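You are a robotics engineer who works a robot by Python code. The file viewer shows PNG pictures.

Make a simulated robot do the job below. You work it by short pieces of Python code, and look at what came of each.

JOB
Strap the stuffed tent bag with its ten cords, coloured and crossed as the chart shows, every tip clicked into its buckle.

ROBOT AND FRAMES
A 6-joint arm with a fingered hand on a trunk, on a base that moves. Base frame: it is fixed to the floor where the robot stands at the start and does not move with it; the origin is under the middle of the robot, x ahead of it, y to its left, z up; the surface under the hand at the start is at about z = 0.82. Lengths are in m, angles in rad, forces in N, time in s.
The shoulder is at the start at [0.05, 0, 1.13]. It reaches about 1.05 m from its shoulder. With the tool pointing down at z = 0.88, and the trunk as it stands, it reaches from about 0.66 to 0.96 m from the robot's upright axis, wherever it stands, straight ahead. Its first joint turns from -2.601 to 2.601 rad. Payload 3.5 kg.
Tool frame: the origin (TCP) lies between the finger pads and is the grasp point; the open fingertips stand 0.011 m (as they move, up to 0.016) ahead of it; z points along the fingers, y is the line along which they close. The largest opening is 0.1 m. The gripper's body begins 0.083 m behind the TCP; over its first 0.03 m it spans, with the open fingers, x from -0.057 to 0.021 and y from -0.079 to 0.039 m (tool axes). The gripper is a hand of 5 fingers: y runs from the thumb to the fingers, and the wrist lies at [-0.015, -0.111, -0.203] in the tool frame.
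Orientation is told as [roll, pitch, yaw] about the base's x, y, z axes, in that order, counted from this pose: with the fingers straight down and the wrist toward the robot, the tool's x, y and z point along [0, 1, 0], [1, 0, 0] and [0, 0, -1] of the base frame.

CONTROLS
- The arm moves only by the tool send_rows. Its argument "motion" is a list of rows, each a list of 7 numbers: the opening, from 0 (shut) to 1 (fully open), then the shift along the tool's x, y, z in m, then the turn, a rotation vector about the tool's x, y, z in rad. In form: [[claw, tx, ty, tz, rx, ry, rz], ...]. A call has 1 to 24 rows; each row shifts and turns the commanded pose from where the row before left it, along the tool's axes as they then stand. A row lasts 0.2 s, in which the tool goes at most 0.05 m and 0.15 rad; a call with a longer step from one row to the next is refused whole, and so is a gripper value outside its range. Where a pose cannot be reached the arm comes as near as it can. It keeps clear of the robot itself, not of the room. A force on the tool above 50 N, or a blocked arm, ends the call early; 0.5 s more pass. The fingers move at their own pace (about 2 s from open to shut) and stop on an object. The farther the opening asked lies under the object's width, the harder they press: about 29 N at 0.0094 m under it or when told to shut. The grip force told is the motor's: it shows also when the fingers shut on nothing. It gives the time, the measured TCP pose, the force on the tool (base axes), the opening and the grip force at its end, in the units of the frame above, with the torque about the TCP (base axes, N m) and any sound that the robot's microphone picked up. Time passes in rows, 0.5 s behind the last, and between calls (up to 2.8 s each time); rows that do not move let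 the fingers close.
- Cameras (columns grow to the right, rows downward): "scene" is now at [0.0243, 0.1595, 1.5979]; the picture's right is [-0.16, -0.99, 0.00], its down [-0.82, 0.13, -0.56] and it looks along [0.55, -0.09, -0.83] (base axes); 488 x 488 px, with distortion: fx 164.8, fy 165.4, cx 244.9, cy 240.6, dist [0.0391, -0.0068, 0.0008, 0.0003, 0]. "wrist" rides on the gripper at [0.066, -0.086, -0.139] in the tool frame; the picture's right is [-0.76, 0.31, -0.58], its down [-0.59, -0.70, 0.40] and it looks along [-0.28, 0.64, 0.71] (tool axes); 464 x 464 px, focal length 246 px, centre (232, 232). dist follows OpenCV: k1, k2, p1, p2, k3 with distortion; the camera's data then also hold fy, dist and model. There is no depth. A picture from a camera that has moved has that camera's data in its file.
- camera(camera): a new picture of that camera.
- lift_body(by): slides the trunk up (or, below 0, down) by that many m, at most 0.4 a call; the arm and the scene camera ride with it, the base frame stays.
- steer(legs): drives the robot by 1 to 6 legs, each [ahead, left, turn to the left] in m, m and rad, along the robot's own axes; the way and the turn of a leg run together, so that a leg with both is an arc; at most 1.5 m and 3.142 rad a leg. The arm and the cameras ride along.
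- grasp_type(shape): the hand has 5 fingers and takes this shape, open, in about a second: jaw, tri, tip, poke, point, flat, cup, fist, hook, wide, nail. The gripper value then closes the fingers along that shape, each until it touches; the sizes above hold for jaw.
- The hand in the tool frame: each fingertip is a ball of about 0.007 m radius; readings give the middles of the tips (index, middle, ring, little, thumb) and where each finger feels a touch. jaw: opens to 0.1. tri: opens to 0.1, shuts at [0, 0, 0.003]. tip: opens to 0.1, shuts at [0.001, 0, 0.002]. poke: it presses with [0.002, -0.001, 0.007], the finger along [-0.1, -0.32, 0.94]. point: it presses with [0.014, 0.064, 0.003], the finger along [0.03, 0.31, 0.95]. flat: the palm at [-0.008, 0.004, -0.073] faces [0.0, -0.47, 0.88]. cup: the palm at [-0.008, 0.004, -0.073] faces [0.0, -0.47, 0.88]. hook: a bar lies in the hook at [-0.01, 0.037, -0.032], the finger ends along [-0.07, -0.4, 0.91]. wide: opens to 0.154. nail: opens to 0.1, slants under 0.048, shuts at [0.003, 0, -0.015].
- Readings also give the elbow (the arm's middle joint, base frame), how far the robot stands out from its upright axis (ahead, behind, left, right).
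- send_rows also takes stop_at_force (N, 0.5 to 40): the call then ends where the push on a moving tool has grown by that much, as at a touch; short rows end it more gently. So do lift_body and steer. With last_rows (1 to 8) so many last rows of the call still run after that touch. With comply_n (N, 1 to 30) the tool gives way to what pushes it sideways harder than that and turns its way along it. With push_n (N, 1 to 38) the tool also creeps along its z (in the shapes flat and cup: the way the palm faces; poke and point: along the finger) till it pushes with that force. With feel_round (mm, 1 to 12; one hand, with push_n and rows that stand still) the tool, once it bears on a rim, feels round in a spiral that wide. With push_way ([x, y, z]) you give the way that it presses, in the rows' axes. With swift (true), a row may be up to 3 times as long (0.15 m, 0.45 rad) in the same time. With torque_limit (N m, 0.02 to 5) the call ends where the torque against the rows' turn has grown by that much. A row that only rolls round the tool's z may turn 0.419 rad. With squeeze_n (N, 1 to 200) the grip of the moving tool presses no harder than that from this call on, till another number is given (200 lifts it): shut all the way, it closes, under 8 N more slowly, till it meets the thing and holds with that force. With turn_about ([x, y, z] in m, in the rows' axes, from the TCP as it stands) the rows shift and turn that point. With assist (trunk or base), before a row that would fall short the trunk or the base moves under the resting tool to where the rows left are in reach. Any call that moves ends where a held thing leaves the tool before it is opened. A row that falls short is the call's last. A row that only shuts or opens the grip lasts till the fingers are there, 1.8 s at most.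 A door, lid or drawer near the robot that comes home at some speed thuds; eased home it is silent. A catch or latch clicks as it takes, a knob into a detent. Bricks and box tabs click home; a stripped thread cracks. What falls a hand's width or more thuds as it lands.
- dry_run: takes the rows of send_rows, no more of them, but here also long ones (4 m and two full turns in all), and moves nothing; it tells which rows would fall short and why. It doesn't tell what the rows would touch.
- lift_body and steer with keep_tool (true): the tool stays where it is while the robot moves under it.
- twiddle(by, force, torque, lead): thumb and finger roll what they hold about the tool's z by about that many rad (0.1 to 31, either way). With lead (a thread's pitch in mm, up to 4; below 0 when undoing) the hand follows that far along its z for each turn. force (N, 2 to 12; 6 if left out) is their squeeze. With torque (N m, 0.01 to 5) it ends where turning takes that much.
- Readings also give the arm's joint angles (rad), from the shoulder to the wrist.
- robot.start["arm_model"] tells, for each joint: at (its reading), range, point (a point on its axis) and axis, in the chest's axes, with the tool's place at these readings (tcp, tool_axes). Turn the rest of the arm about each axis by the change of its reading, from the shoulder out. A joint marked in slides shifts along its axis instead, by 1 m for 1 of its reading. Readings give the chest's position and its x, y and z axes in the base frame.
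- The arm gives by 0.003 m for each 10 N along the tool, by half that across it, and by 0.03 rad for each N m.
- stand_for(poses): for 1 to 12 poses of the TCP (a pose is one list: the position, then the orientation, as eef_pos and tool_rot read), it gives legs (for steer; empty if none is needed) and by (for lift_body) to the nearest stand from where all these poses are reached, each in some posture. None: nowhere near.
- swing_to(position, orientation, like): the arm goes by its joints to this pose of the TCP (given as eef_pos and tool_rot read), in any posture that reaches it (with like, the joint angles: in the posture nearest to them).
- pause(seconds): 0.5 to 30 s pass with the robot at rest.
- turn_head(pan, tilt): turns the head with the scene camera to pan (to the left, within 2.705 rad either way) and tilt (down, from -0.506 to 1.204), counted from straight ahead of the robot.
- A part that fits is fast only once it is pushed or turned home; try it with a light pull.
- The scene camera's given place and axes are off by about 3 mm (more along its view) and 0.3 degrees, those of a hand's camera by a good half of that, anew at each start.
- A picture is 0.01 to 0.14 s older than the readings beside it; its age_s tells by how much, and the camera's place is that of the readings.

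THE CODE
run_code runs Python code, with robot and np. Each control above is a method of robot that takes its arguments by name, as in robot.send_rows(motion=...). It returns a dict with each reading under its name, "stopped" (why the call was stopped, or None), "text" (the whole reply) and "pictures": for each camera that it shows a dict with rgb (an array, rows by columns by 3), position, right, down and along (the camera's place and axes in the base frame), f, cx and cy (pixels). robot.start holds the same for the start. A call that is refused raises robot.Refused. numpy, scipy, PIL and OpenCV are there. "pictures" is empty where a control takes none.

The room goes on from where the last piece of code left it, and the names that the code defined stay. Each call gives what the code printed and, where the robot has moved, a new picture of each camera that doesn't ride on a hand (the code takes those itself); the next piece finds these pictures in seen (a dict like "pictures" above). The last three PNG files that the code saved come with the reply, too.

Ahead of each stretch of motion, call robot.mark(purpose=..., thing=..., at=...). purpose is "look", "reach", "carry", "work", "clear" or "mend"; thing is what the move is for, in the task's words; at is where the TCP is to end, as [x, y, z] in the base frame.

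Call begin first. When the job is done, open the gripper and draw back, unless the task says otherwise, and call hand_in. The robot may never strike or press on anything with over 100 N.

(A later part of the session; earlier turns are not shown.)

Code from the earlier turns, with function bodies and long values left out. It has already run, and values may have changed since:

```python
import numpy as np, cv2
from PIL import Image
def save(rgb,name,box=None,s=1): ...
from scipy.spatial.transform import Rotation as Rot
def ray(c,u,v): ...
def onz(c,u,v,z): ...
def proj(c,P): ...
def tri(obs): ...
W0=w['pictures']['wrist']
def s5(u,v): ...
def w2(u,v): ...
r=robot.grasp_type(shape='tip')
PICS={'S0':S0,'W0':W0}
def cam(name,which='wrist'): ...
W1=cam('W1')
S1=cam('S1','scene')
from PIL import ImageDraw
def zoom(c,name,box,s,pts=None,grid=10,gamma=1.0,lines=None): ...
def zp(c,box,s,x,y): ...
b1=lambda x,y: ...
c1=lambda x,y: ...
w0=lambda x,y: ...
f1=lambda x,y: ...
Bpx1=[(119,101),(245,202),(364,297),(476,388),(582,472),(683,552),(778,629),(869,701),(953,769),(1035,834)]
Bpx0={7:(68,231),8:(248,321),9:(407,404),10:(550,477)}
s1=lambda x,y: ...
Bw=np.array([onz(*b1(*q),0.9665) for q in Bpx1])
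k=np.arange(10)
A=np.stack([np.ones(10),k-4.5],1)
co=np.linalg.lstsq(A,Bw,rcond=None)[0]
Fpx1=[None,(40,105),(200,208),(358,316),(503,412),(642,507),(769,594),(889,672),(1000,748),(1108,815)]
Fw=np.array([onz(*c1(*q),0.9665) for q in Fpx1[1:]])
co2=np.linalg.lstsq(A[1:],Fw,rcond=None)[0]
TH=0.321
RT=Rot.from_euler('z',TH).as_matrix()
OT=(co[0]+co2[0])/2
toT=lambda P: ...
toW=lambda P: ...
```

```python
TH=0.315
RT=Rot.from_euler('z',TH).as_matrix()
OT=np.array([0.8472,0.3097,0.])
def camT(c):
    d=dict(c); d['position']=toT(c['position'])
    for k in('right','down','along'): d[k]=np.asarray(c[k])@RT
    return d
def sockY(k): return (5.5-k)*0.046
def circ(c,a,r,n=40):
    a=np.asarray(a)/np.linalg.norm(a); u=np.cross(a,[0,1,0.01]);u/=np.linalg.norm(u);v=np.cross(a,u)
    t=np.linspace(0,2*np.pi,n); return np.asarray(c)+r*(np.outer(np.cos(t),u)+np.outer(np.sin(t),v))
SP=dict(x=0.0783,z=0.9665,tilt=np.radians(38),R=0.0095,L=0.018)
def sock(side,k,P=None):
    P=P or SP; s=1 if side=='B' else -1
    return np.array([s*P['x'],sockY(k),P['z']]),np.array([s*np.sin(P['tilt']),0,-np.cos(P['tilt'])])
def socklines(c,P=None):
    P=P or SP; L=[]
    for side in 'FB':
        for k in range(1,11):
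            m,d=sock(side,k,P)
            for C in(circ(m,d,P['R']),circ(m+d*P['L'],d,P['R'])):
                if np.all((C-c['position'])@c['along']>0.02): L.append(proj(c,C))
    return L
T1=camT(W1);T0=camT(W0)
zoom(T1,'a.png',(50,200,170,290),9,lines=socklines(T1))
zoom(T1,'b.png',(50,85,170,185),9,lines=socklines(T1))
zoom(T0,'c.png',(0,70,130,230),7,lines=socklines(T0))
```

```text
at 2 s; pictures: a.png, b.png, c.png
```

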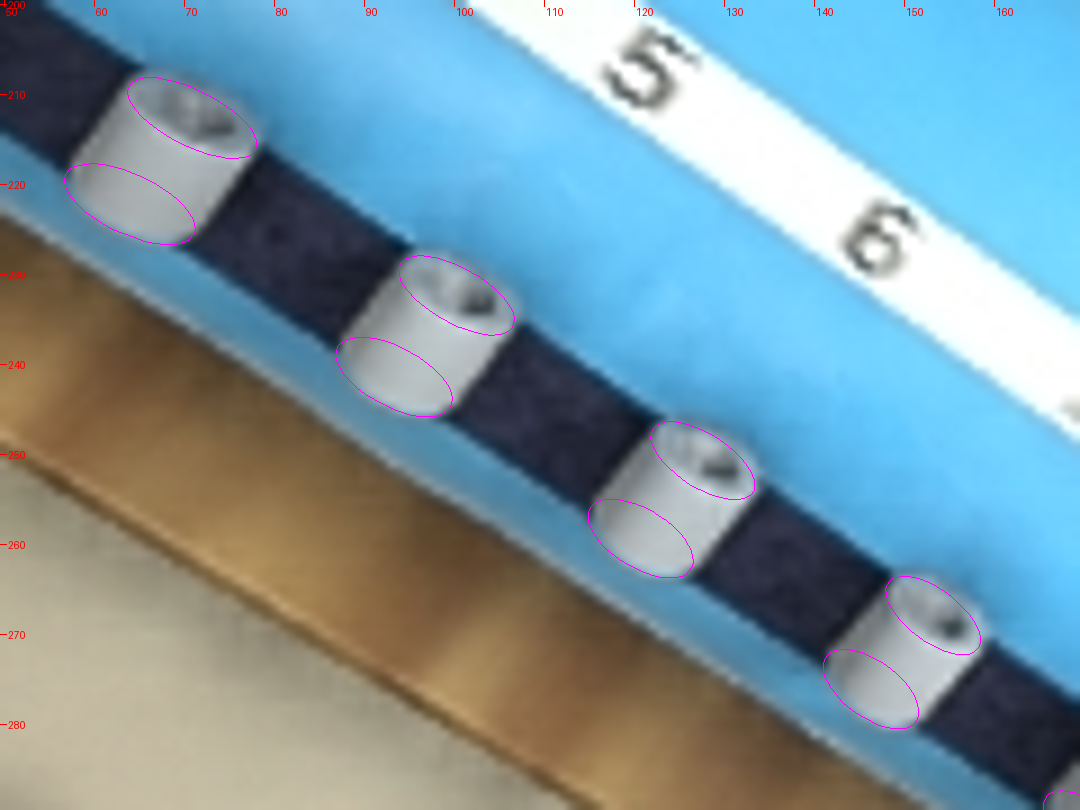

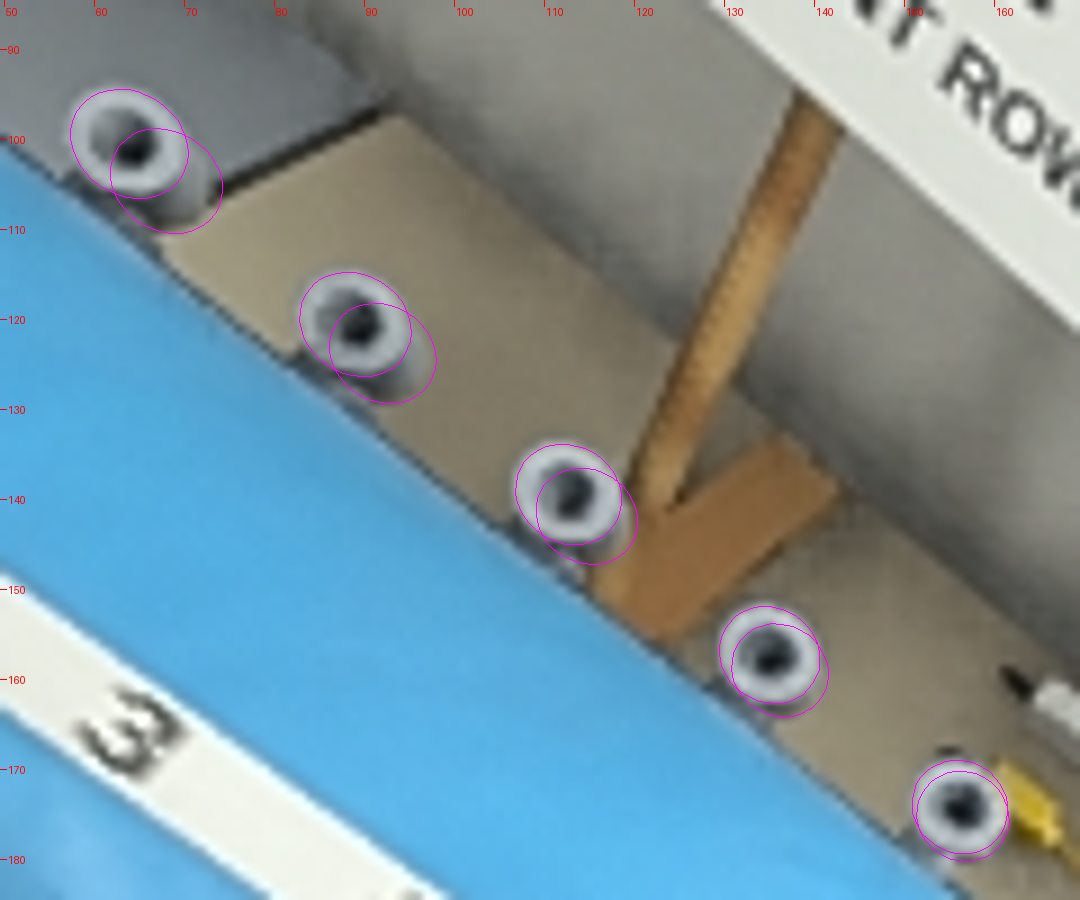

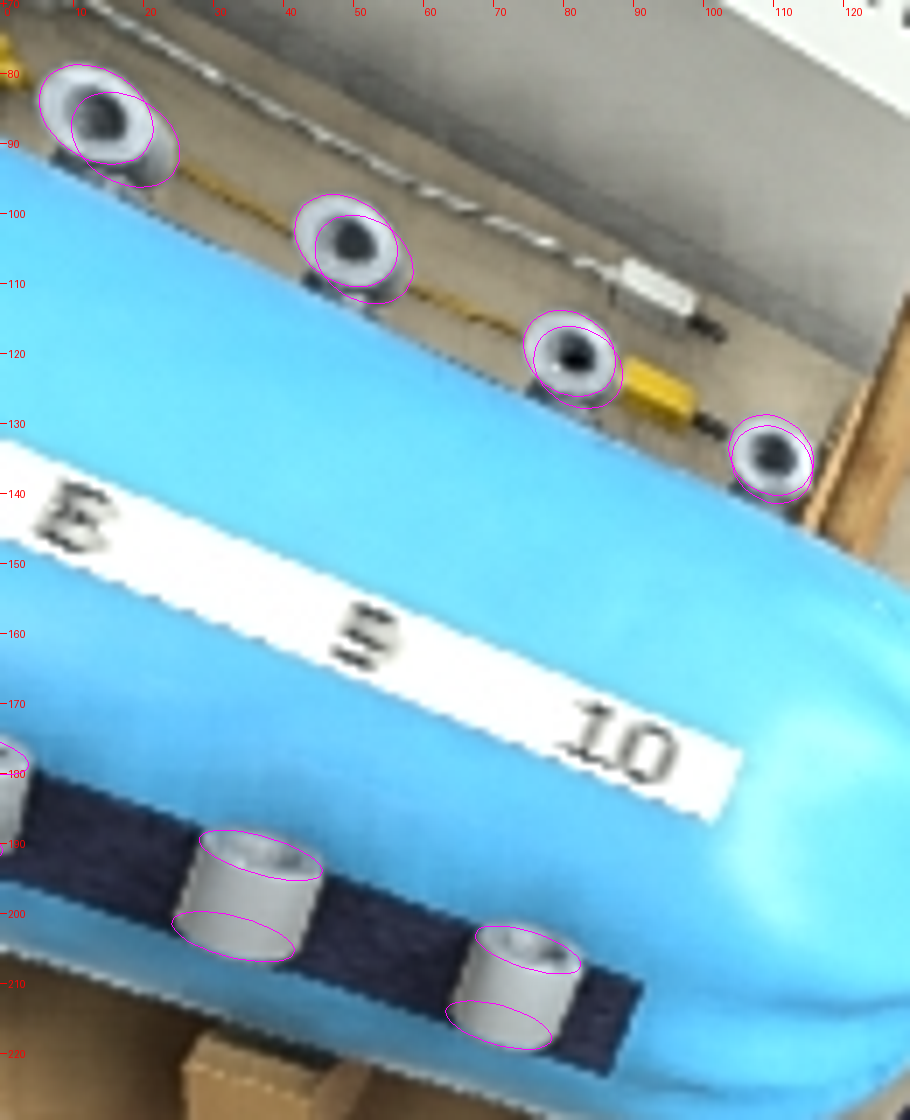

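```python
from scipy.optimize import least_squares
from scipy.spatial.transform import Slerp, RotationSpline
from scipy.interpolate import CubicSpline, PchipInterpolator
R0=np.array([[0,1,0],[1,0,0],[0,0,-1.]]).T
ST={'r':r}
def poseT(r=None):
    r=r or ST['r']
    return toT(r['eef_pos']), RT.T@Rot.from_euler('xyz',r['tool_rot']).as_matrix()@R0
def rpyW(R): return Rot.from_matrix(RT@R@R0.T).as_euler('xyz')
def baseT(r=None):
    r=r or ST['r']; x,y,h=r['robot x, y, heading']; q=toT([x,y,0]); return q[0],q[1],h-TH,r['chest position'][2]
AM=robot.start['arm_model']
def fk(q,links=False):
    R=np.eye(3);t=np.zeros(3);Ls=[]
    for i in range(7):
        a=np.array(AM['axis'][i]);p_=np.array(AM['point'][i]);d=q[i]-AM['at'][i]
        if np.linalg.norm(a)>0:
            a=a/np.linalg.norm(a)
            if AM['slides'][i]: t=t+R@a*d
            else:
                Q=Rot.from_rotvec(a*d).as_matrix(); t=t+R@(p_-Q@p_); R=R@Q
        Ls.append(R@p_+t)
    out=(R@np.array(AM['tcp'])+t, R@np.array(AM['tool_axes']).T)
    return out+(Ls,) if links else out
IDX=[0,1,3,4,5,6]
def ik(P,R,base=None,q0=None):
    bx,by,bh,bz=base or baseT(); Rb=Rot.from_euler('z',bh).as_matrix()
    Pc=Rb.T@(np.asarray(P)-[bx,by,bz]); Rc=Rb.T@R
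    q=np.array(ST['r']['joint angles'] if q0 is None else q0,float)
    def f(x):
        q[IDX]=x; p_,R_=fk(q); return np.r_[p_-Pc,0.2*Rot.from_matrix(R_.T@Rc).as_rotvec()]
    s=least_squares(f,q[IDX].copy()); q[IDX]=s.x
    ok=all(AM['range'][i][0]<=q[i]<=AM['range'][i][1] for i in IDX)
    return q.copy(),ok
def unit(v): v=np.asarray(v,float); return v/np.linalg.norm(v)
def graspR(a,up,beta,opt):
    """a: pin direction, up: plug's top normal, beta: angle tool z to pin (deg); opt A: pin toward -x, B: toward +x"""
    a=unit(a); up=unit(np.asarray(up)-a*np.dot(up,a)); b=np.radians(beta)
    z=a*np.cos(b)-up*np.sin(b); x=a*np.sin(b)+up*np.cos(b)
    if opt=='A': x=-x
    return np.stack([x,np.cross(z,x),z],1)
def sockup(side):
    s=1 if side=='B' else -1; return np.array([s*np.cos(SP['tilt']),0,np.sin(SP['tilt'])])
print(poseT(),baseT())
# bag silhouettes
for c,pts in ((T1,[b1(300,312)[1:],b1(900,757)[1:],c1(5,212)[1:],c1(800,715)[1:]]),(T0,[w0(5,255)[1:],w0(5,833)[1:]])):
    for u,v in pts:
        o,d=ray(c,u,v); n=unit([d[2],-d[0]]); print('sil',n,n@o[[0,2]], n@(o[[0,2]]-[0,0.912]))
z0=lambda x,y:zp(T0,(0,260),7,x,y)
z1=lambda x,y:zp(T1,(0,270),5,x,y)
for n,q in dict(oR_c=z0(502,815),oR_pin=z0(622,819),oR_front=z0(563,818),oR_rear=z0(442,813),oR_neck=z0(412,812),oR_s1=z0(505,779),oR_s2=z0(500,853),oL_c=z1(340,792),oL_pin=z1(258,763)).items(): print(n,onz(*q,0.829))
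Pg=onz(*z0(502,815),0.829); ag=unit(onz(*z0(622,819),0.829)-onz(*z0(412,812),0.829))
Rg=graspR(ag,[0,0,1],45,'A'); print(Pg,ag,Rg)
print('pick',ik(Pg,Rg)); print('pre',ik(Pg+[0,0,0.06],Rg))
for k in(10,5,1):
    m,d=sock('B',k); Ri=graspR(d,sockup('B'),45,'A')
    for bx in(-0.72,-0.70): print(k,bx,ik(m-d*0.012,Ri,base=(bx,-0.1,0,1.13)))
```

```text
(array([-0.1617, -0.0878,  1.1933]), array([[-0.019 ,  0.9998,  0.003 ],
       [ 0.9998,  0.019 , -0.0019],
       [-0.002 ,  0.003 , -1.    ]])) (np.float64(-0.8992491747330726), np.float64(-0.03228640181079218), 0.014000000000000012, 1.129)
sil [-0.77  -0.638] -0.6591335001959878 -0.07728525654465984
sil [-0.7597 -0.6503] -0.6780488432141649 -0.08501489018063661
sil [-0.9334 -0.3589] -0.24655870587802614 0.08077879965289003
sil [-0.9317 -0.3632] -0.25266609455314054 0.07856867931935739
sil [-0.7321 -0.6812] -0.7011707806676418 -0.07989891578395497
sil [-0.909  -0.4167] -0.29903989384008295 0.08102559531659898
oR_c [-0.2869 -0.2901  0.829 ]
oR_pin [-0.2863 -0.3142  0.829 ]
oR_front [-0.2868 -0.3022  0.829 ]
oR_rear [-0.2872 -0.2786  0.829 ]
oR_neck [-0.2874 -0.2729  0.829 ]
oR_s1 [-0.2801 -0.2883  0.829 ]
oR_s2 [-0.294  -0.2922  0.829 ]
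oL_c [-0.2905 -0.1121  0.829 ]
oL_pin [-0.2914 -0.0879  0.829 ]
[-0.2869 -0.2901  0.829 ] [ 0.0264 -0.9997  0.    ] [[-0.0187  0.9997  0.0187]
 [ 0.7069  0.0264 -0.7069]
 [-0.7071  0.     -0.7071]]
pick (array([ 0.2933,  1.267 ,  0.    ,  0.0074, -0.8475, -0.4973,  0.0189]), True)
pre (array([ 0.2932,  1.3883,  0.    , -0.0071, -0.7057, -0.5841, -0.1463]), False)
10 -0.72 (array([ 0.2721,  1.6274,  0.    ,  0.331 ,  0.6186, -1.8749, -1.6868]), True)
10 -0.7 (array([ 0.2789,  1.6287,  0.    ,  0.3118,  0.6175, -1.8799, -1.6917]), True)
5 -0.72 (array([-0.0158,  1.6294,  0.    ,  0.3013,  0.654 , -1.7048, -1.4489]), True)
5 -0.7 (array([-0.0163,  1.6309,  0.    ,  0.2814,  0.6542, -1.7058, -1.4477]), True)
1 -0.72 (array([-0.2466,  1.6275,  0.    ,  0.3255,  0.6522, -1.563 , -1.2669]), True)
1 -0.7 (array([-0.2528,  1.6289,  0.    ,  0.3062,  0.6518, -1.5603, -1.2611]), True)
at 2 s; pictures: none, as the robot has not moved
```

```python
def show(r,full=False):
    ST['r']=r
    P,R=poseT(r)
    if full or r['stopped']: print(r['text'])
    else:
        skip=('time_s','eef_pos','tool_rot','ft_force','wrist_torque','gripper_width','finger_force','shape','fingertips','joint angles','elbow','trunk travel','robot x','stands out','chest','head pan')
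        for l in r['text'].split('\n'):
            if not l.startswith(skip): print('  >>',l)
    print('t',r['time_s'],'P',P,'z',R[:,2],'y',R[:,1],'F(T)',np.asarray(r['ft_force'])@RT,'w',r['gripper_width'],'gf',r['finger_force'],'q',r['joint angles'])
    return r
def plan(wps,g0,v=0.035,w=0.12,start=None,ease=True):
    """wps: list of (P,R,g); returns list of poses, one per row"""
    P0,Rr0=start or poseT()
    Ps=[P0];Rs=[Rr0];Gs=[g0]
    for P,R,g in wps:
        Ps.append(np.asarray(P,float));Rs.append(Rs[-1] if R is None else R);Gs.append(Gs[-1] if g is None else g)
    seg=[max(np.linalg.norm(Ps[i+1]-Ps[i])/v,Rot.from_matrix(Rs[i].T@Rs[i+1]).magnitude()/w,0.3) for i in range(len(wps))]
    s=np.r_[0,np.cumsum(seg)]
    fp=PchipInterpolator(s,np.array(Ps)) if len(wps)>1 else (lambda t:P0+(Ps[1]-P0)*t/s[-1])
    fr=Slerp(s,Rot.from_matrix(np.array(Rs)))
    n=max(1,int(np.ceil(s[-1]+(1.0 if ease and s[-1]>1.5 else 0))))
    while True:
        wts=np.ones(n)
        if ease and n>=4: wts[0]=.55;wts[-1]=.45
        if ease and n>=7: wts[-2]=.8
        t=np.cumsum(wts)/wts.sum()*s[-1]; t=np.minimum(t,s[-1])
        out=[(np.asarray(fp(x)),fr(x).as_matrix(),float(np.interp(x,s,Gs))) for x in t]
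        rows=torows(out,(P0,Rr0)); a=np.array(rows)
        if np.linalg.norm(a[:,1:4],axis=1).max()<=0.0495 and np.linalg.norm(a[:,4:],axis=1).max()<=0.148: return out
        n+=1
def torows(poses,start=None):
    P,R=start or poseT(); rows=[]
    for P1,R1,g in poses:
        rows.append([float(g)]+[float(x) for x in R.T@(P1-P)]+[float(x) for x in Rot.from_matrix(R.T@R1).as_rotvec()]); P,R=P1,R1
    return rows
def check(poses,base=None,q0=None,verbose=False):
    q=q0;Q=[];bad=[]
    for i,(P,R,g) in enumerate(poses):
        q,ok=ik(P,R,base,q);Q.append(q)
        if not ok: bad.append(i)
    Q=np.array(Q)
    if verbose: print(Q)
    print('rows',len(poses),'bad',bad,'slide',Q[:,3].min().round(3),Q[:,3].max().round(3),'J6',Q[:,5].min().round(2),Q[:,5].max().round(2),'J5',Q[:,4].min().round(2),Q[:,4].max().round(2),'J7',Q[:,6].min().round(2),Q[:,6].max().round(2))
    return Q,bad
ST['g']=1.0
def run(poses,**kw):
    rows=torows(poses)
    for i in range(0,len(rows),24):
        r=robot.send_rows(motion=rows[i:i+24],**kw); ST['r']=r
        if r['stopped']: break
    ST['g']=poses[-1][2]
    return show(r)
def go(wps,v=0.035,w=0.12,ease=True,**kw):
    poses=plan(wps,ST['g'],v,w,ease=ease); Q,bad=check(poses)
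    assert not bad,'out of reach'
    return run(poses,**kw)
def mark(purpose,thing,P): robot.mark(purpose=purpose,thing=thing,at=[float(x) for x in toW(P)])
def wcam(name):
    c=camT(robot.camera(camera='wrist')['pictures']['wrist']); c['tool']=poseT(); PICS[name]=c; return c
def scam(name):
    c=camT(robot.camera(camera='scene')['pictures']['scene']); PICS[name]=c; return c
Ppre=Pg+[0,0.01,0.045]
b=baseT(); 
poses=plan([(Pg+[0.02,0.035,0.13],Rg,0.5),(Ppre,Rg,0.4)],1.0)
Q,bad=check(poses,base=(b[0],b[1],b[2],1.209),verbose=True)
if not bad:
    mark('reach','orange cord',Ppre)
    show(robot.lift_body(by=0.08,keep_tool=True),True)
    go([(Pg+[0.02,0.035,0.13],Rg,0.5),(Ppre,Rg,0.4)])
    c=wcam('p10a'); zoom(c,'a.png',(0,0,464,464),2.4,grid=20)
    print(ST['r']['fingertips'])
```

```text
[[ 0.1482  1.8685  0.      0.1186  0.0568 -1.22   -0.1719]
 [ 0.1628  1.8374  0.      0.0995 -0.0052 -1.1762 -0.2142]
 [ 0.1753  1.7995  0.      0.081  -0.0701 -1.1222 -0.2486]
 [ 0.1857  1.7543  0.      0.0634 -0.1395 -1.0585 -0.2729]
 [ 0.1941  1.7016  0.      0.0473 -0.2157 -0.9864 -0.284 ]
 [ 0.2006  1.6413  0.      0.033  -0.3024 -0.9075 -0.278 ]
 [ 0.2054  1.5736  0.      0.0211 -0.4049 -0.8243 -0.2496]
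 [ 0.2086  1.499   0.      0.0123 -0.5304 -0.7412 -0.1916]
 [ 0.2105  1.4186  0.      0.007  -0.6878 -0.6642 -0.0954]
 [ 0.2229  1.3446  0.      0.006  -0.8106 -0.5997 -0.0027]
 [ 0.247   1.28    0.      0.0088 -0.8675 -0.5393  0.0575]
 [ 0.2639  1.2275  0.      0.0133 -0.9275 -0.4939  0.1204]
 [ 0.2726  1.1981  0.      0.0166 -0.967  -0.4702  0.1616]]
rows 13 bad [] slide 0.006 0.119 J6 -1.22 -0.47 J5 -0.97 0.06 J7 -0.28 0.16
time_s: 4.1
eef_pos: [0.7203, 0.1761, 1.1934]
tool_rot: [-0.002, -0.003, 0.334]
ft_force: [1.0, 0.3, -0.2]
wrist_torque: [0.03, 0.0, 0.02]
gripper_width: 0.0995
finger_force: 0.0
shape: tip
fingertips: [[0.0019, 0.0546, -0.0005], [-0.0096, -0.0125, -0.0319], [-0.0241, -0.016, -0.0412], [-0.0345, -0.0153, -0.0492], [0.0001, -0.0576, 0.0034]]
joint angles: [0.145, 1.88, 0.0, 0.133, 0.093, -1.241, -0.147]
elbow: [0.5252, 0.1091, 1.3677]
trunk travel left (down, up): [-0.705, 0.005]
robot x, y, heading: [0.0022, 0.0004, 0.329]
stands out: [0.803, 0.329, 0.31, 0.316]
chest position: [-0.0007, 0.0004, 1.2097]
chest axes: [[0.9449, 0.3274, 0.0005], [-0.3274, 0.9449, -0.0005], [-0.0007, 0.0003, 1.0]]
head pan, tilt: [-0.159, 0.976]
t 4.1 P [-0.162  -0.0877  1.1934] z [ 0.003  -0.0019 -1.    ] y [0.9998 0.019  0.003 ] F(T) [ 1.0437 -0.0246 -0.2   ] w 0.0995 gf 0.0 q [0.145, 1.88, 0.0, 0.133, 0.093, -1.241, -0.147]
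rows 13 bad [] slide 0.006 0.118 J6 -1.22 -0.47 J5 -0.97 0.06 J7 -0.28 0.16
  >> joints allow a turn about the tool's z of: [2.793, 0.0]
t 7.8 P [-0.2842 -0.281   0.8755] z [ 0.0162 -0.7059 -0.7081] y [ 0.9997  0.024  -0.001 ] F(T) [-0.407  -0.6036  0.6   ] w 0.0395 gf 0.0 q [0.276, 1.204, 0.0, 0.021, -0.951, -0.48, 0.147]
[[0.0009, 0.0271, 0.0039], [-0.0096, -0.0125, -0.0319], [-0.0241, -0.016, -0.0412], [-0.0335, -0.0159, -0.049], [-0.0002, -0.0285, 0.0026]]
at 8 s; pictures: scene, a.png
```

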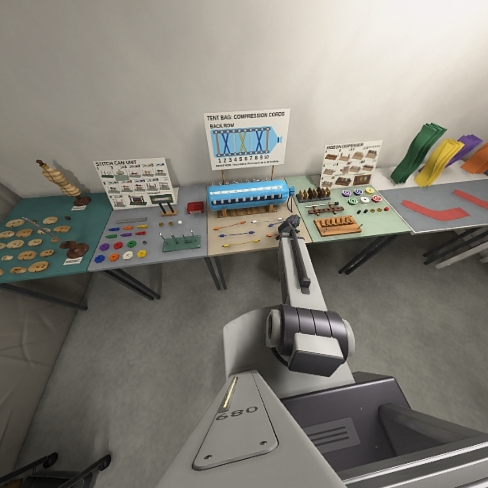

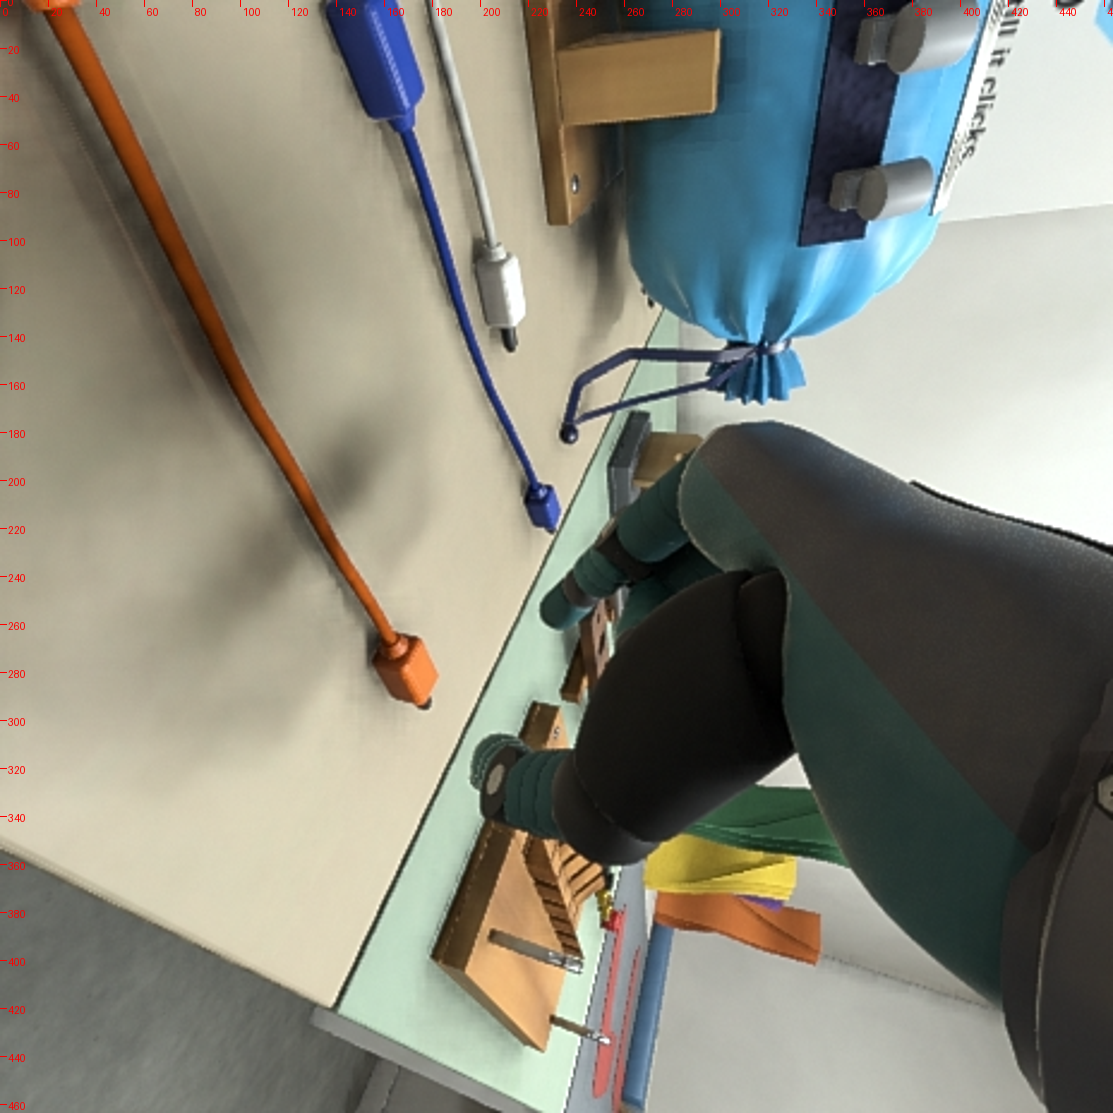

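```python
PL=dict(L=0.024,W=0.014,H=0.014,pin=0.012,pr=0.003)
def pluglines(c,C,a,up,PLm=None):
    PLm=PLm or PL
    a=unit(a);up=unit(np.asarray(up)-a*np.dot(up,a));s=np.cross(up,a);C=np.asarray(C)
    V=lambda i,j,k:C+a*i*PLm['L']/2+s*j*PLm['W']/2+up*k*PLm['H']/2
    L=[]
    for i in(-1,1): L.append(proj(c,[V(i,-1,-1),V(i,1,-1),V(i,1,1),V(i,-1,1),V(i,-1,-1)]))
    for j in(-1,1):
        for k in(-1,1): L.append(proj(c,[V(-1,j,k),V(1,j,k)]))
    L.append((proj(c,[C-a*(PLm['L']/2+0.006),C+a*(PLm['L']/2+PLm['pin'])]),(0,255,0)))
    L.append((proj(c,circ(C+a*(PLm['L']/2+PLm['pin']-0.003),a,PLm['pr'])),(0,255,0)))
    return L
def tiplines(c,r=None):
    r=r or ST['r']; P,R=c['tool']; L=[]
    for i in(0,4):
        q=P+R@np.array(r['fingertips'][i]); L.append((proj(c,circ(q,q-c['position'],0.007)),(255,255,0)))
    return L
c=PICS['p10a']
zoom(c,'a.png',(135,245,205,315),14,lines=pluglines(c,Pg,ag,[0,0,1]))
zoom(T0,'b.png',(50,360,100,395),18,lines=pluglines(T0,Pg,ag,[0,0,1]))
zoom(c,'c.png',(170,220,280,350),8,lines=tiplines(c),gamma=0.6)
```

```text
at 8 s; pictures: a.png, b.png, c.png
```

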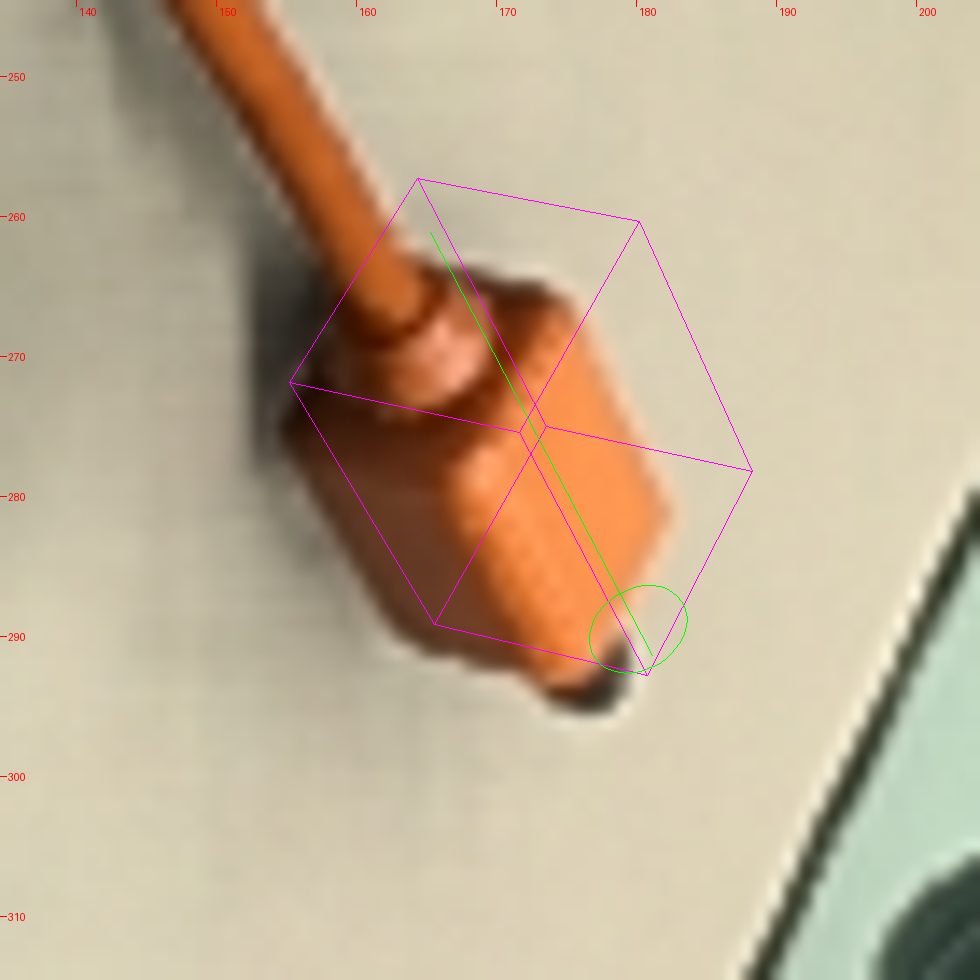

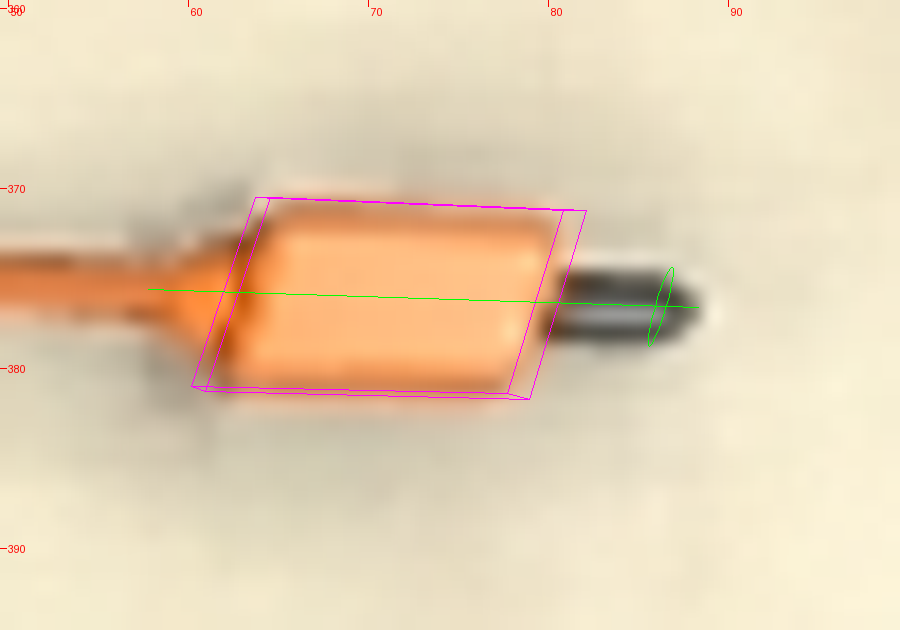

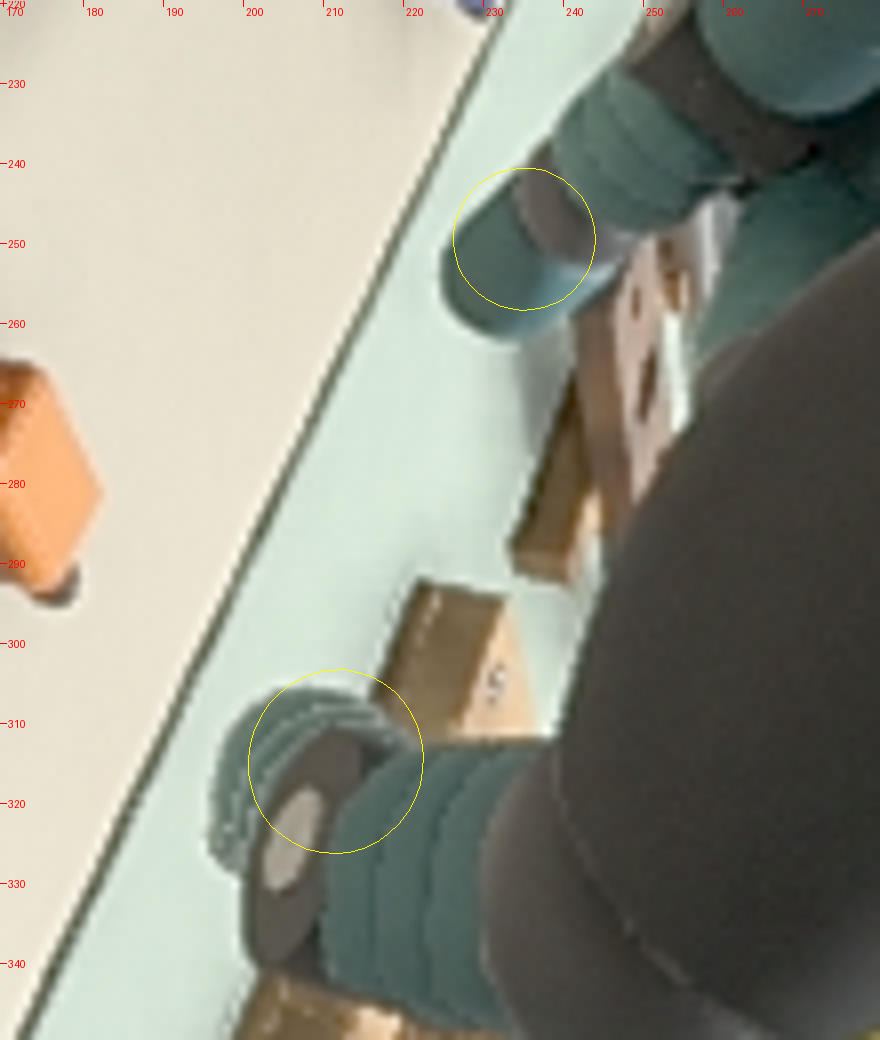

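```python
import time
print(tri([(c,168.5,278.5),(T0,71.0,376.0)]))
print(onz(c,168.5,278.5,0.826),onz(T0,71,376,0.826))
P,R=c['tool']; print('cam in tool',R.T@(c['position']-P),R.T@c['right'],R.T@c['down'],R.T@c['along'])
zoom(c,'a.png',(320,0,420,110),9,lines=socklines(c))
zoom(c,'b.png',(180,60,280,230),6)
Pg2=tri([(c,168.5,278.5),(T0,71.0,376.0)])[0]
PL['H']=0.012
zoom(c,'c.png',(135,245,205,315),14,lines=pluglines(c,Pg2,ag,[0,0,1]))
```

```text
(array([-0.2883, -0.2908,  0.8261]), [0.0015547859238013004, 0.0015547859238012095])
[-0.2895 -0.2919  0.826 ] [-0.287 -0.29   0.826]
cam in tool [ 0.0658 -0.0884 -0.1388] [-0.7571  0.3078 -0.5764] [-0.589  -0.7035  0.3978] [-0.2829  0.6406  0.7138]
at 8 s; pictures: a.png, b.png, c.png
```

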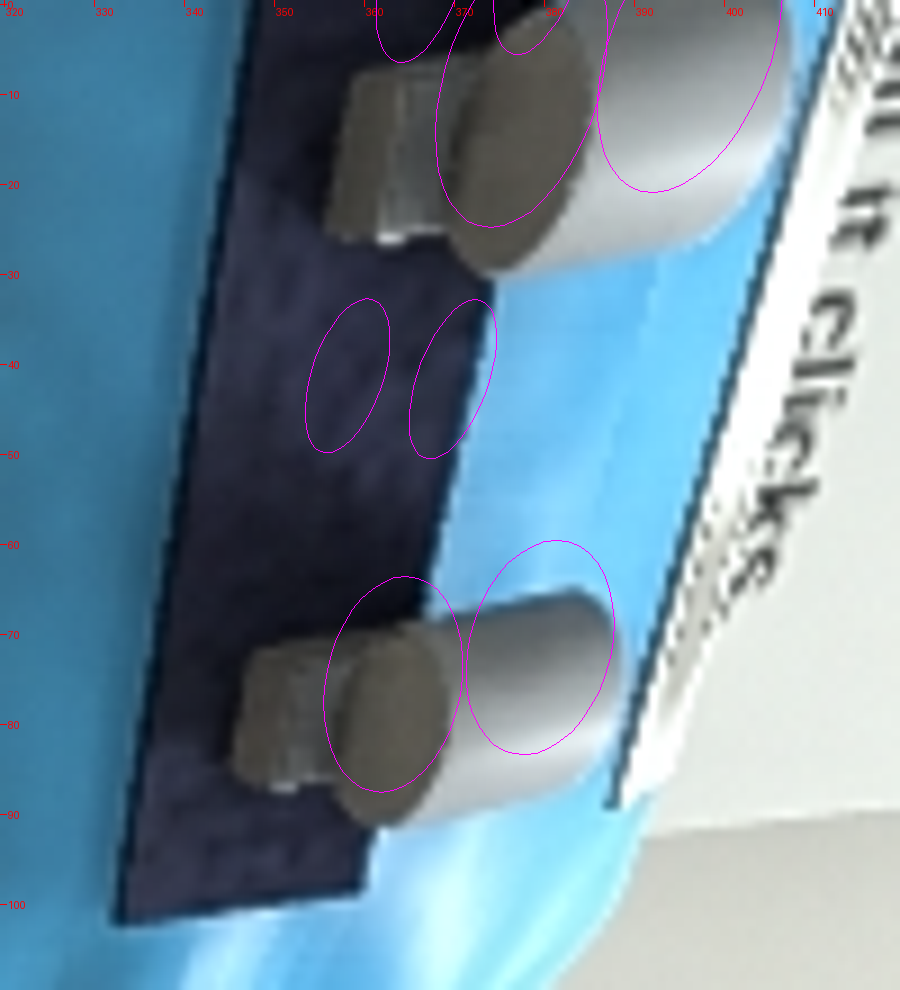

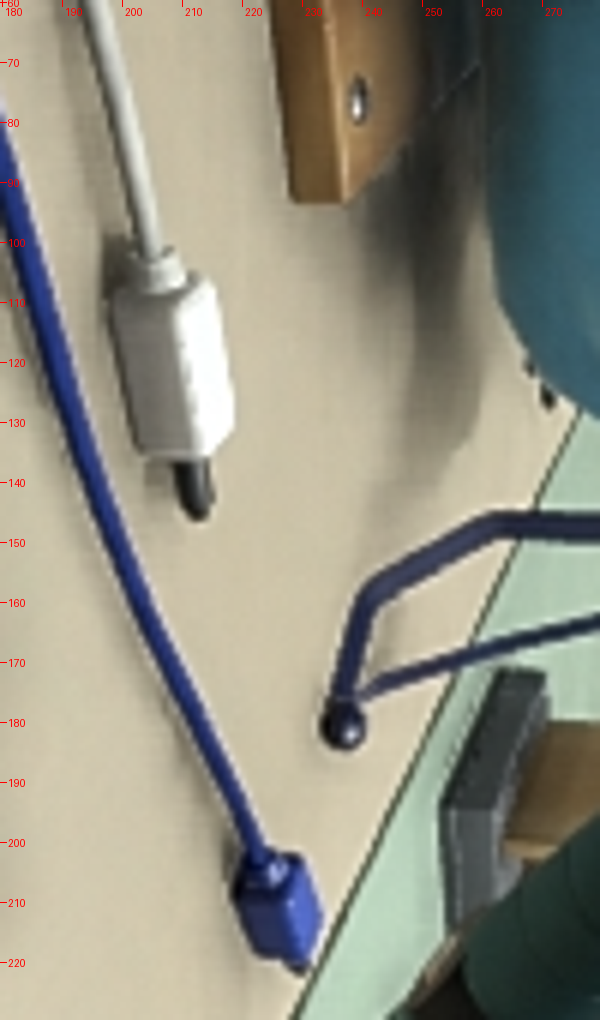

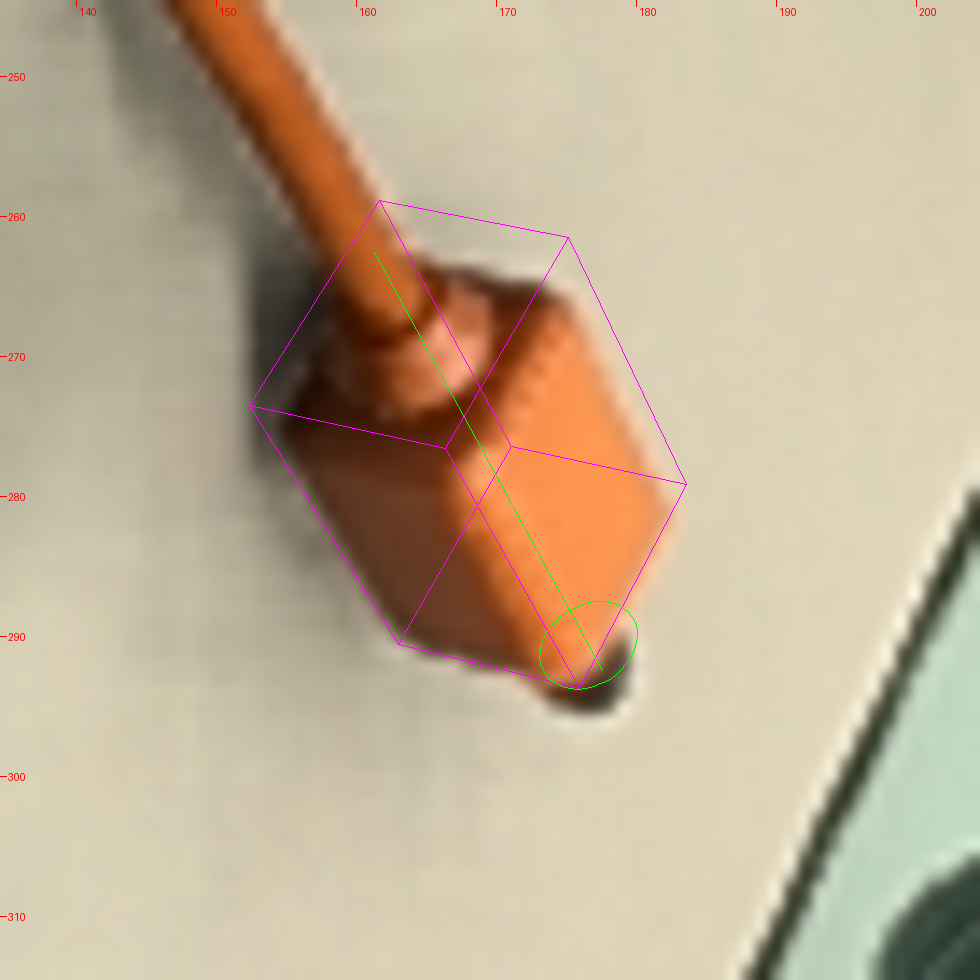

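```python
for nm,cc,rr in(('W0',T0,robot.start),):
    P,R=poseT(rr); print(R.T@(cc['position']-P),R.T@cc['right'],R.T@cc['down'],R.T@cc['along'])
CP=np.array([0.066,-0.086,-0.139])
M=np.array([[-0.7565,0.3075,-0.5773],[-0.5892,-0.7034,0.3976],[-0.2838,0.6409,0.7132]]).T
U,_,Vt=np.linalg.svd(M); CR=U@Vt
def toolfromcam(c):
    Rc=np.stack([c['right'],c['down'],c['along']],1); U,_,Vt=np.linalg.svd(Rc); Rc=U@Vt
    R=Rc@CR.T; return c['position']-R@CP,R
_pt=poseT
def poseT(r=None):
    if r is None and ST.get('cam') is not None and ST['cam'][0] is ST['r']: return ST['cam'][1]
    r=r or ST['r']
    return toT(r['eef_pos']), RT.T@Rot.from_euler('xyz',r['tool_rot']).as_matrix()@R0
def wcam(name):
    c=camT(robot.camera(camera='wrist')['pictures']['wrist']); c['tool']=toolfromcam(c); c['r']=ST['r']; PICS[name]=c
    ST['cam']=(ST['r'],c['tool']); Pr,Rr=poseT(ST['r'])
    print(name,'camTCP',c['tool'][0],'minus reading',c['tool'][0]-Pr,Rot.from_matrix(c['tool'][1]@Rr.T).as_rotvec())
    return c
c=wcam('p10a2'); print(c['position']-PICS['p10a']['position'])
PIN=np.array([0.0004,0,0.003])
Cg=np.array([-0.2885,-0.2900,0.827])
Pt=Cg-Rg@PIN
P0,_=poseT()
poses=plan([(Pt+[0,0,0.02],Rg,0.36),(Pt+[0,0,0.004],Rg,0.33)],ST['g'],v=0.006,ease=False)+[(Pt+[0,0,0.004-0.001*i],Rg,0.33) for i in range(1,8)]
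mark('reach','orange cord',Pt)
run(poses,stop_at_force=3)
c=wcam('p10b'); print('pinch',c['tool'][0]+c['tool'][1]@PIN)
zoom(c,'a.png',(150,200,300,350),7,lines=pluglines(c,Cg+[0,-0.001,-0.001],ag,[0,0,1])+tiplines(c),gamma=0.7)
```

```text
[ 0.0659 -0.0865 -0.1383] [-0.7562  0.3071 -0.5779] [-0.5899 -0.7022  0.3988] [-0.2833  0.6423  0.712 ]
p10a2 camTCP [-0.2867 -0.2813  0.8753] minus reading [-0.0024 -0.0003 -0.0002] [ 0.001   0.0005 -0.0002]
[0. 0. 0.]
time_s: 11.2
eef_pos: [0.6608, -0.0508, 0.8309]
tool_rot: [-0.785, 0.002, 0.339]
ft_force: [0.3, 0.0, 0.7]
wrist_torque: [-0.02, 0.06, 0.03]
gripper_width: 0.0316
finger_force: 0.1
shape: tip
fingertips: [[-0.0004, 0.024, 0.0036], [-0.0094, -0.0105, -0.0322], [-0.0241, -0.016, -0.0412], [-0.0346, -0.0158, -0.0488], [-0.001, -0.0244, 0.0027]]
touch: [-, -, -, -, [0.0028, -0.0271, 0.0125]]
joint angles: [0.29, 1.122, 0.0, 0.038, -1.087, -0.426, 0.291]
elbow: [0.422, 0.0302, 1.0282]
joints allow a turn about the tool's z of: [0.0, 0.0]
trunk travel left (down, up): [-0.705, 0.005]
robot x, y, heading: [0.0022, 0.0004, 0.329]
stands out: [0.65, 0.329, 0.31, 0.316]
chest position: [-0.0011, 0.0002, 1.2097]
chest axes: [[0.9449, 0.3274, 0.0009], [-0.3274, 0.9449, -0.0004], [-0.001, 0.0001, 1.0]]
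head pan, tilt: [-0.159, 0.976]
stopped in row 13: the force on the tool changed by as much as was asked; the commanded pose now lies on the row's line, as far along as the tool got
t 11.2 P [-0.2889 -0.285   0.8309] z [ 0.0155 -0.7067 -0.7074] y [ 0.9997  0.024  -0.002 ] F(T) [ 0.2852 -0.0929  0.7   ] w 0.0316 gf 0.1 q [0.29, 1.122, 0.0, 0.038, -1.087, -0.426, 0.291]
p10b camTCP [-0.2878 -0.2858  0.8313] minus reading [ 0.0011 -0.0008  0.0004] [ 0.0004  0.0007 -0.0013]
pinch [-0.2877 -0.2876  0.8289]
at 11 s; pictures: scene, a.png
```

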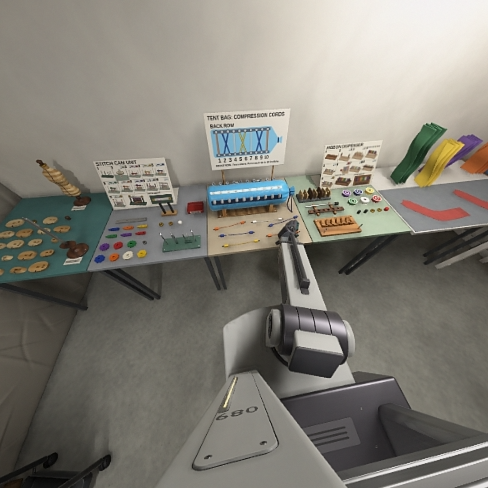

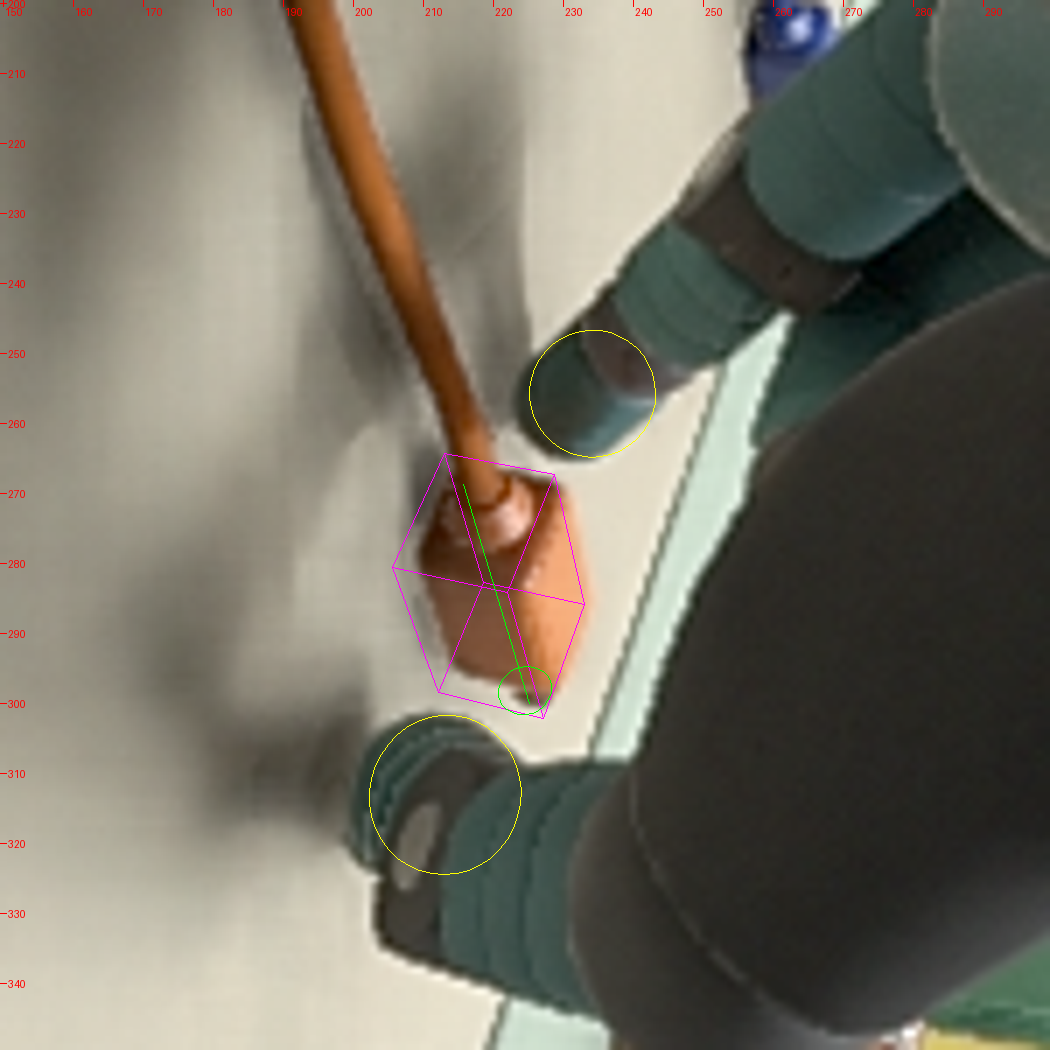

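```python
mark('reach','orange cord',poseT()[0])
r=robot.send_rows(motion=[[0,0,0,0,0,0,0]],squeeze_n=20); ST['g']=0; show(r,True)
c=wcam('p10c')
zoom(c,'a.png',(170,220,280,340),9,lines=pluglines(c,Cg+[0,-0.001,-0.001],ag,[0,0,1])+tiplines(c),gamma=0.7)
```

```text
time_s: 13.0
eef_pos: [0.6612, -0.0507, 0.8304]
tool_rot: [-0.785, 0.003, 0.347]
ft_force: [-0.5, -1.2, 1.5]
mean force: [-0.21, -0.15, 1.61]
wrist_torque: [0.0, 0.02, 0.02]
gripper_width: 0.0115
finger_force: 9.2
shape: tip
fingertips: [[0.0008, 0.0146, 0.0025], [-0.0084, -0.0137, -0.0365], [-0.023, -0.0183, -0.0458], [-0.0323, -0.0173, -0.0537], [-0.0004, -0.0092, 0.0019]]
touch: [[0.0009, 0.011, 0.0041], -, -, -, [-0.0012, -0.0036, 0.003]]
joint angles: [0.291, 1.121, 0.0, 0.038, -1.089, -0.417, 0.286]
elbow: [0.423, 0.0338, 1.0294]
joints allow a turn about the tool's z of: [0.0, 0.0]
trunk travel left (down, up): [-0.705, 0.005]
robot x, y, heading: [0.0022, 0.0004, 0.329]
stands out: [0.65, 0.329, 0.31, 0.316]
chest position: [-0.001, 0.0001, 1.2097]
chest axes: [[0.9449, 0.3274, 0.0009], [-0.3274, 0.9449, -0.0003], [-0.0009, 0.0, 1.0]]
head pan, tilt: [-0.159, 0.976]
t 13.0 P [-0.2885 -0.285   0.8304] z [ 0.0205 -0.7065 -0.7074] y [ 0.9995  0.032  -0.003 ] F(T) [-0.8472 -0.986   1.5   ] w 0.0115 gf 9.2 q [0.291, 1.121, 0.0, 0.038, -1.089, -0.417, 0.286]
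p10c camTCP [-0.2879 -0.2856  0.8303] minus reading [ 0.0006 -0.0006 -0.0001] [ 0.0005 -0.0006  0.0007]
at 13 s; pictures: scene, a.png
```

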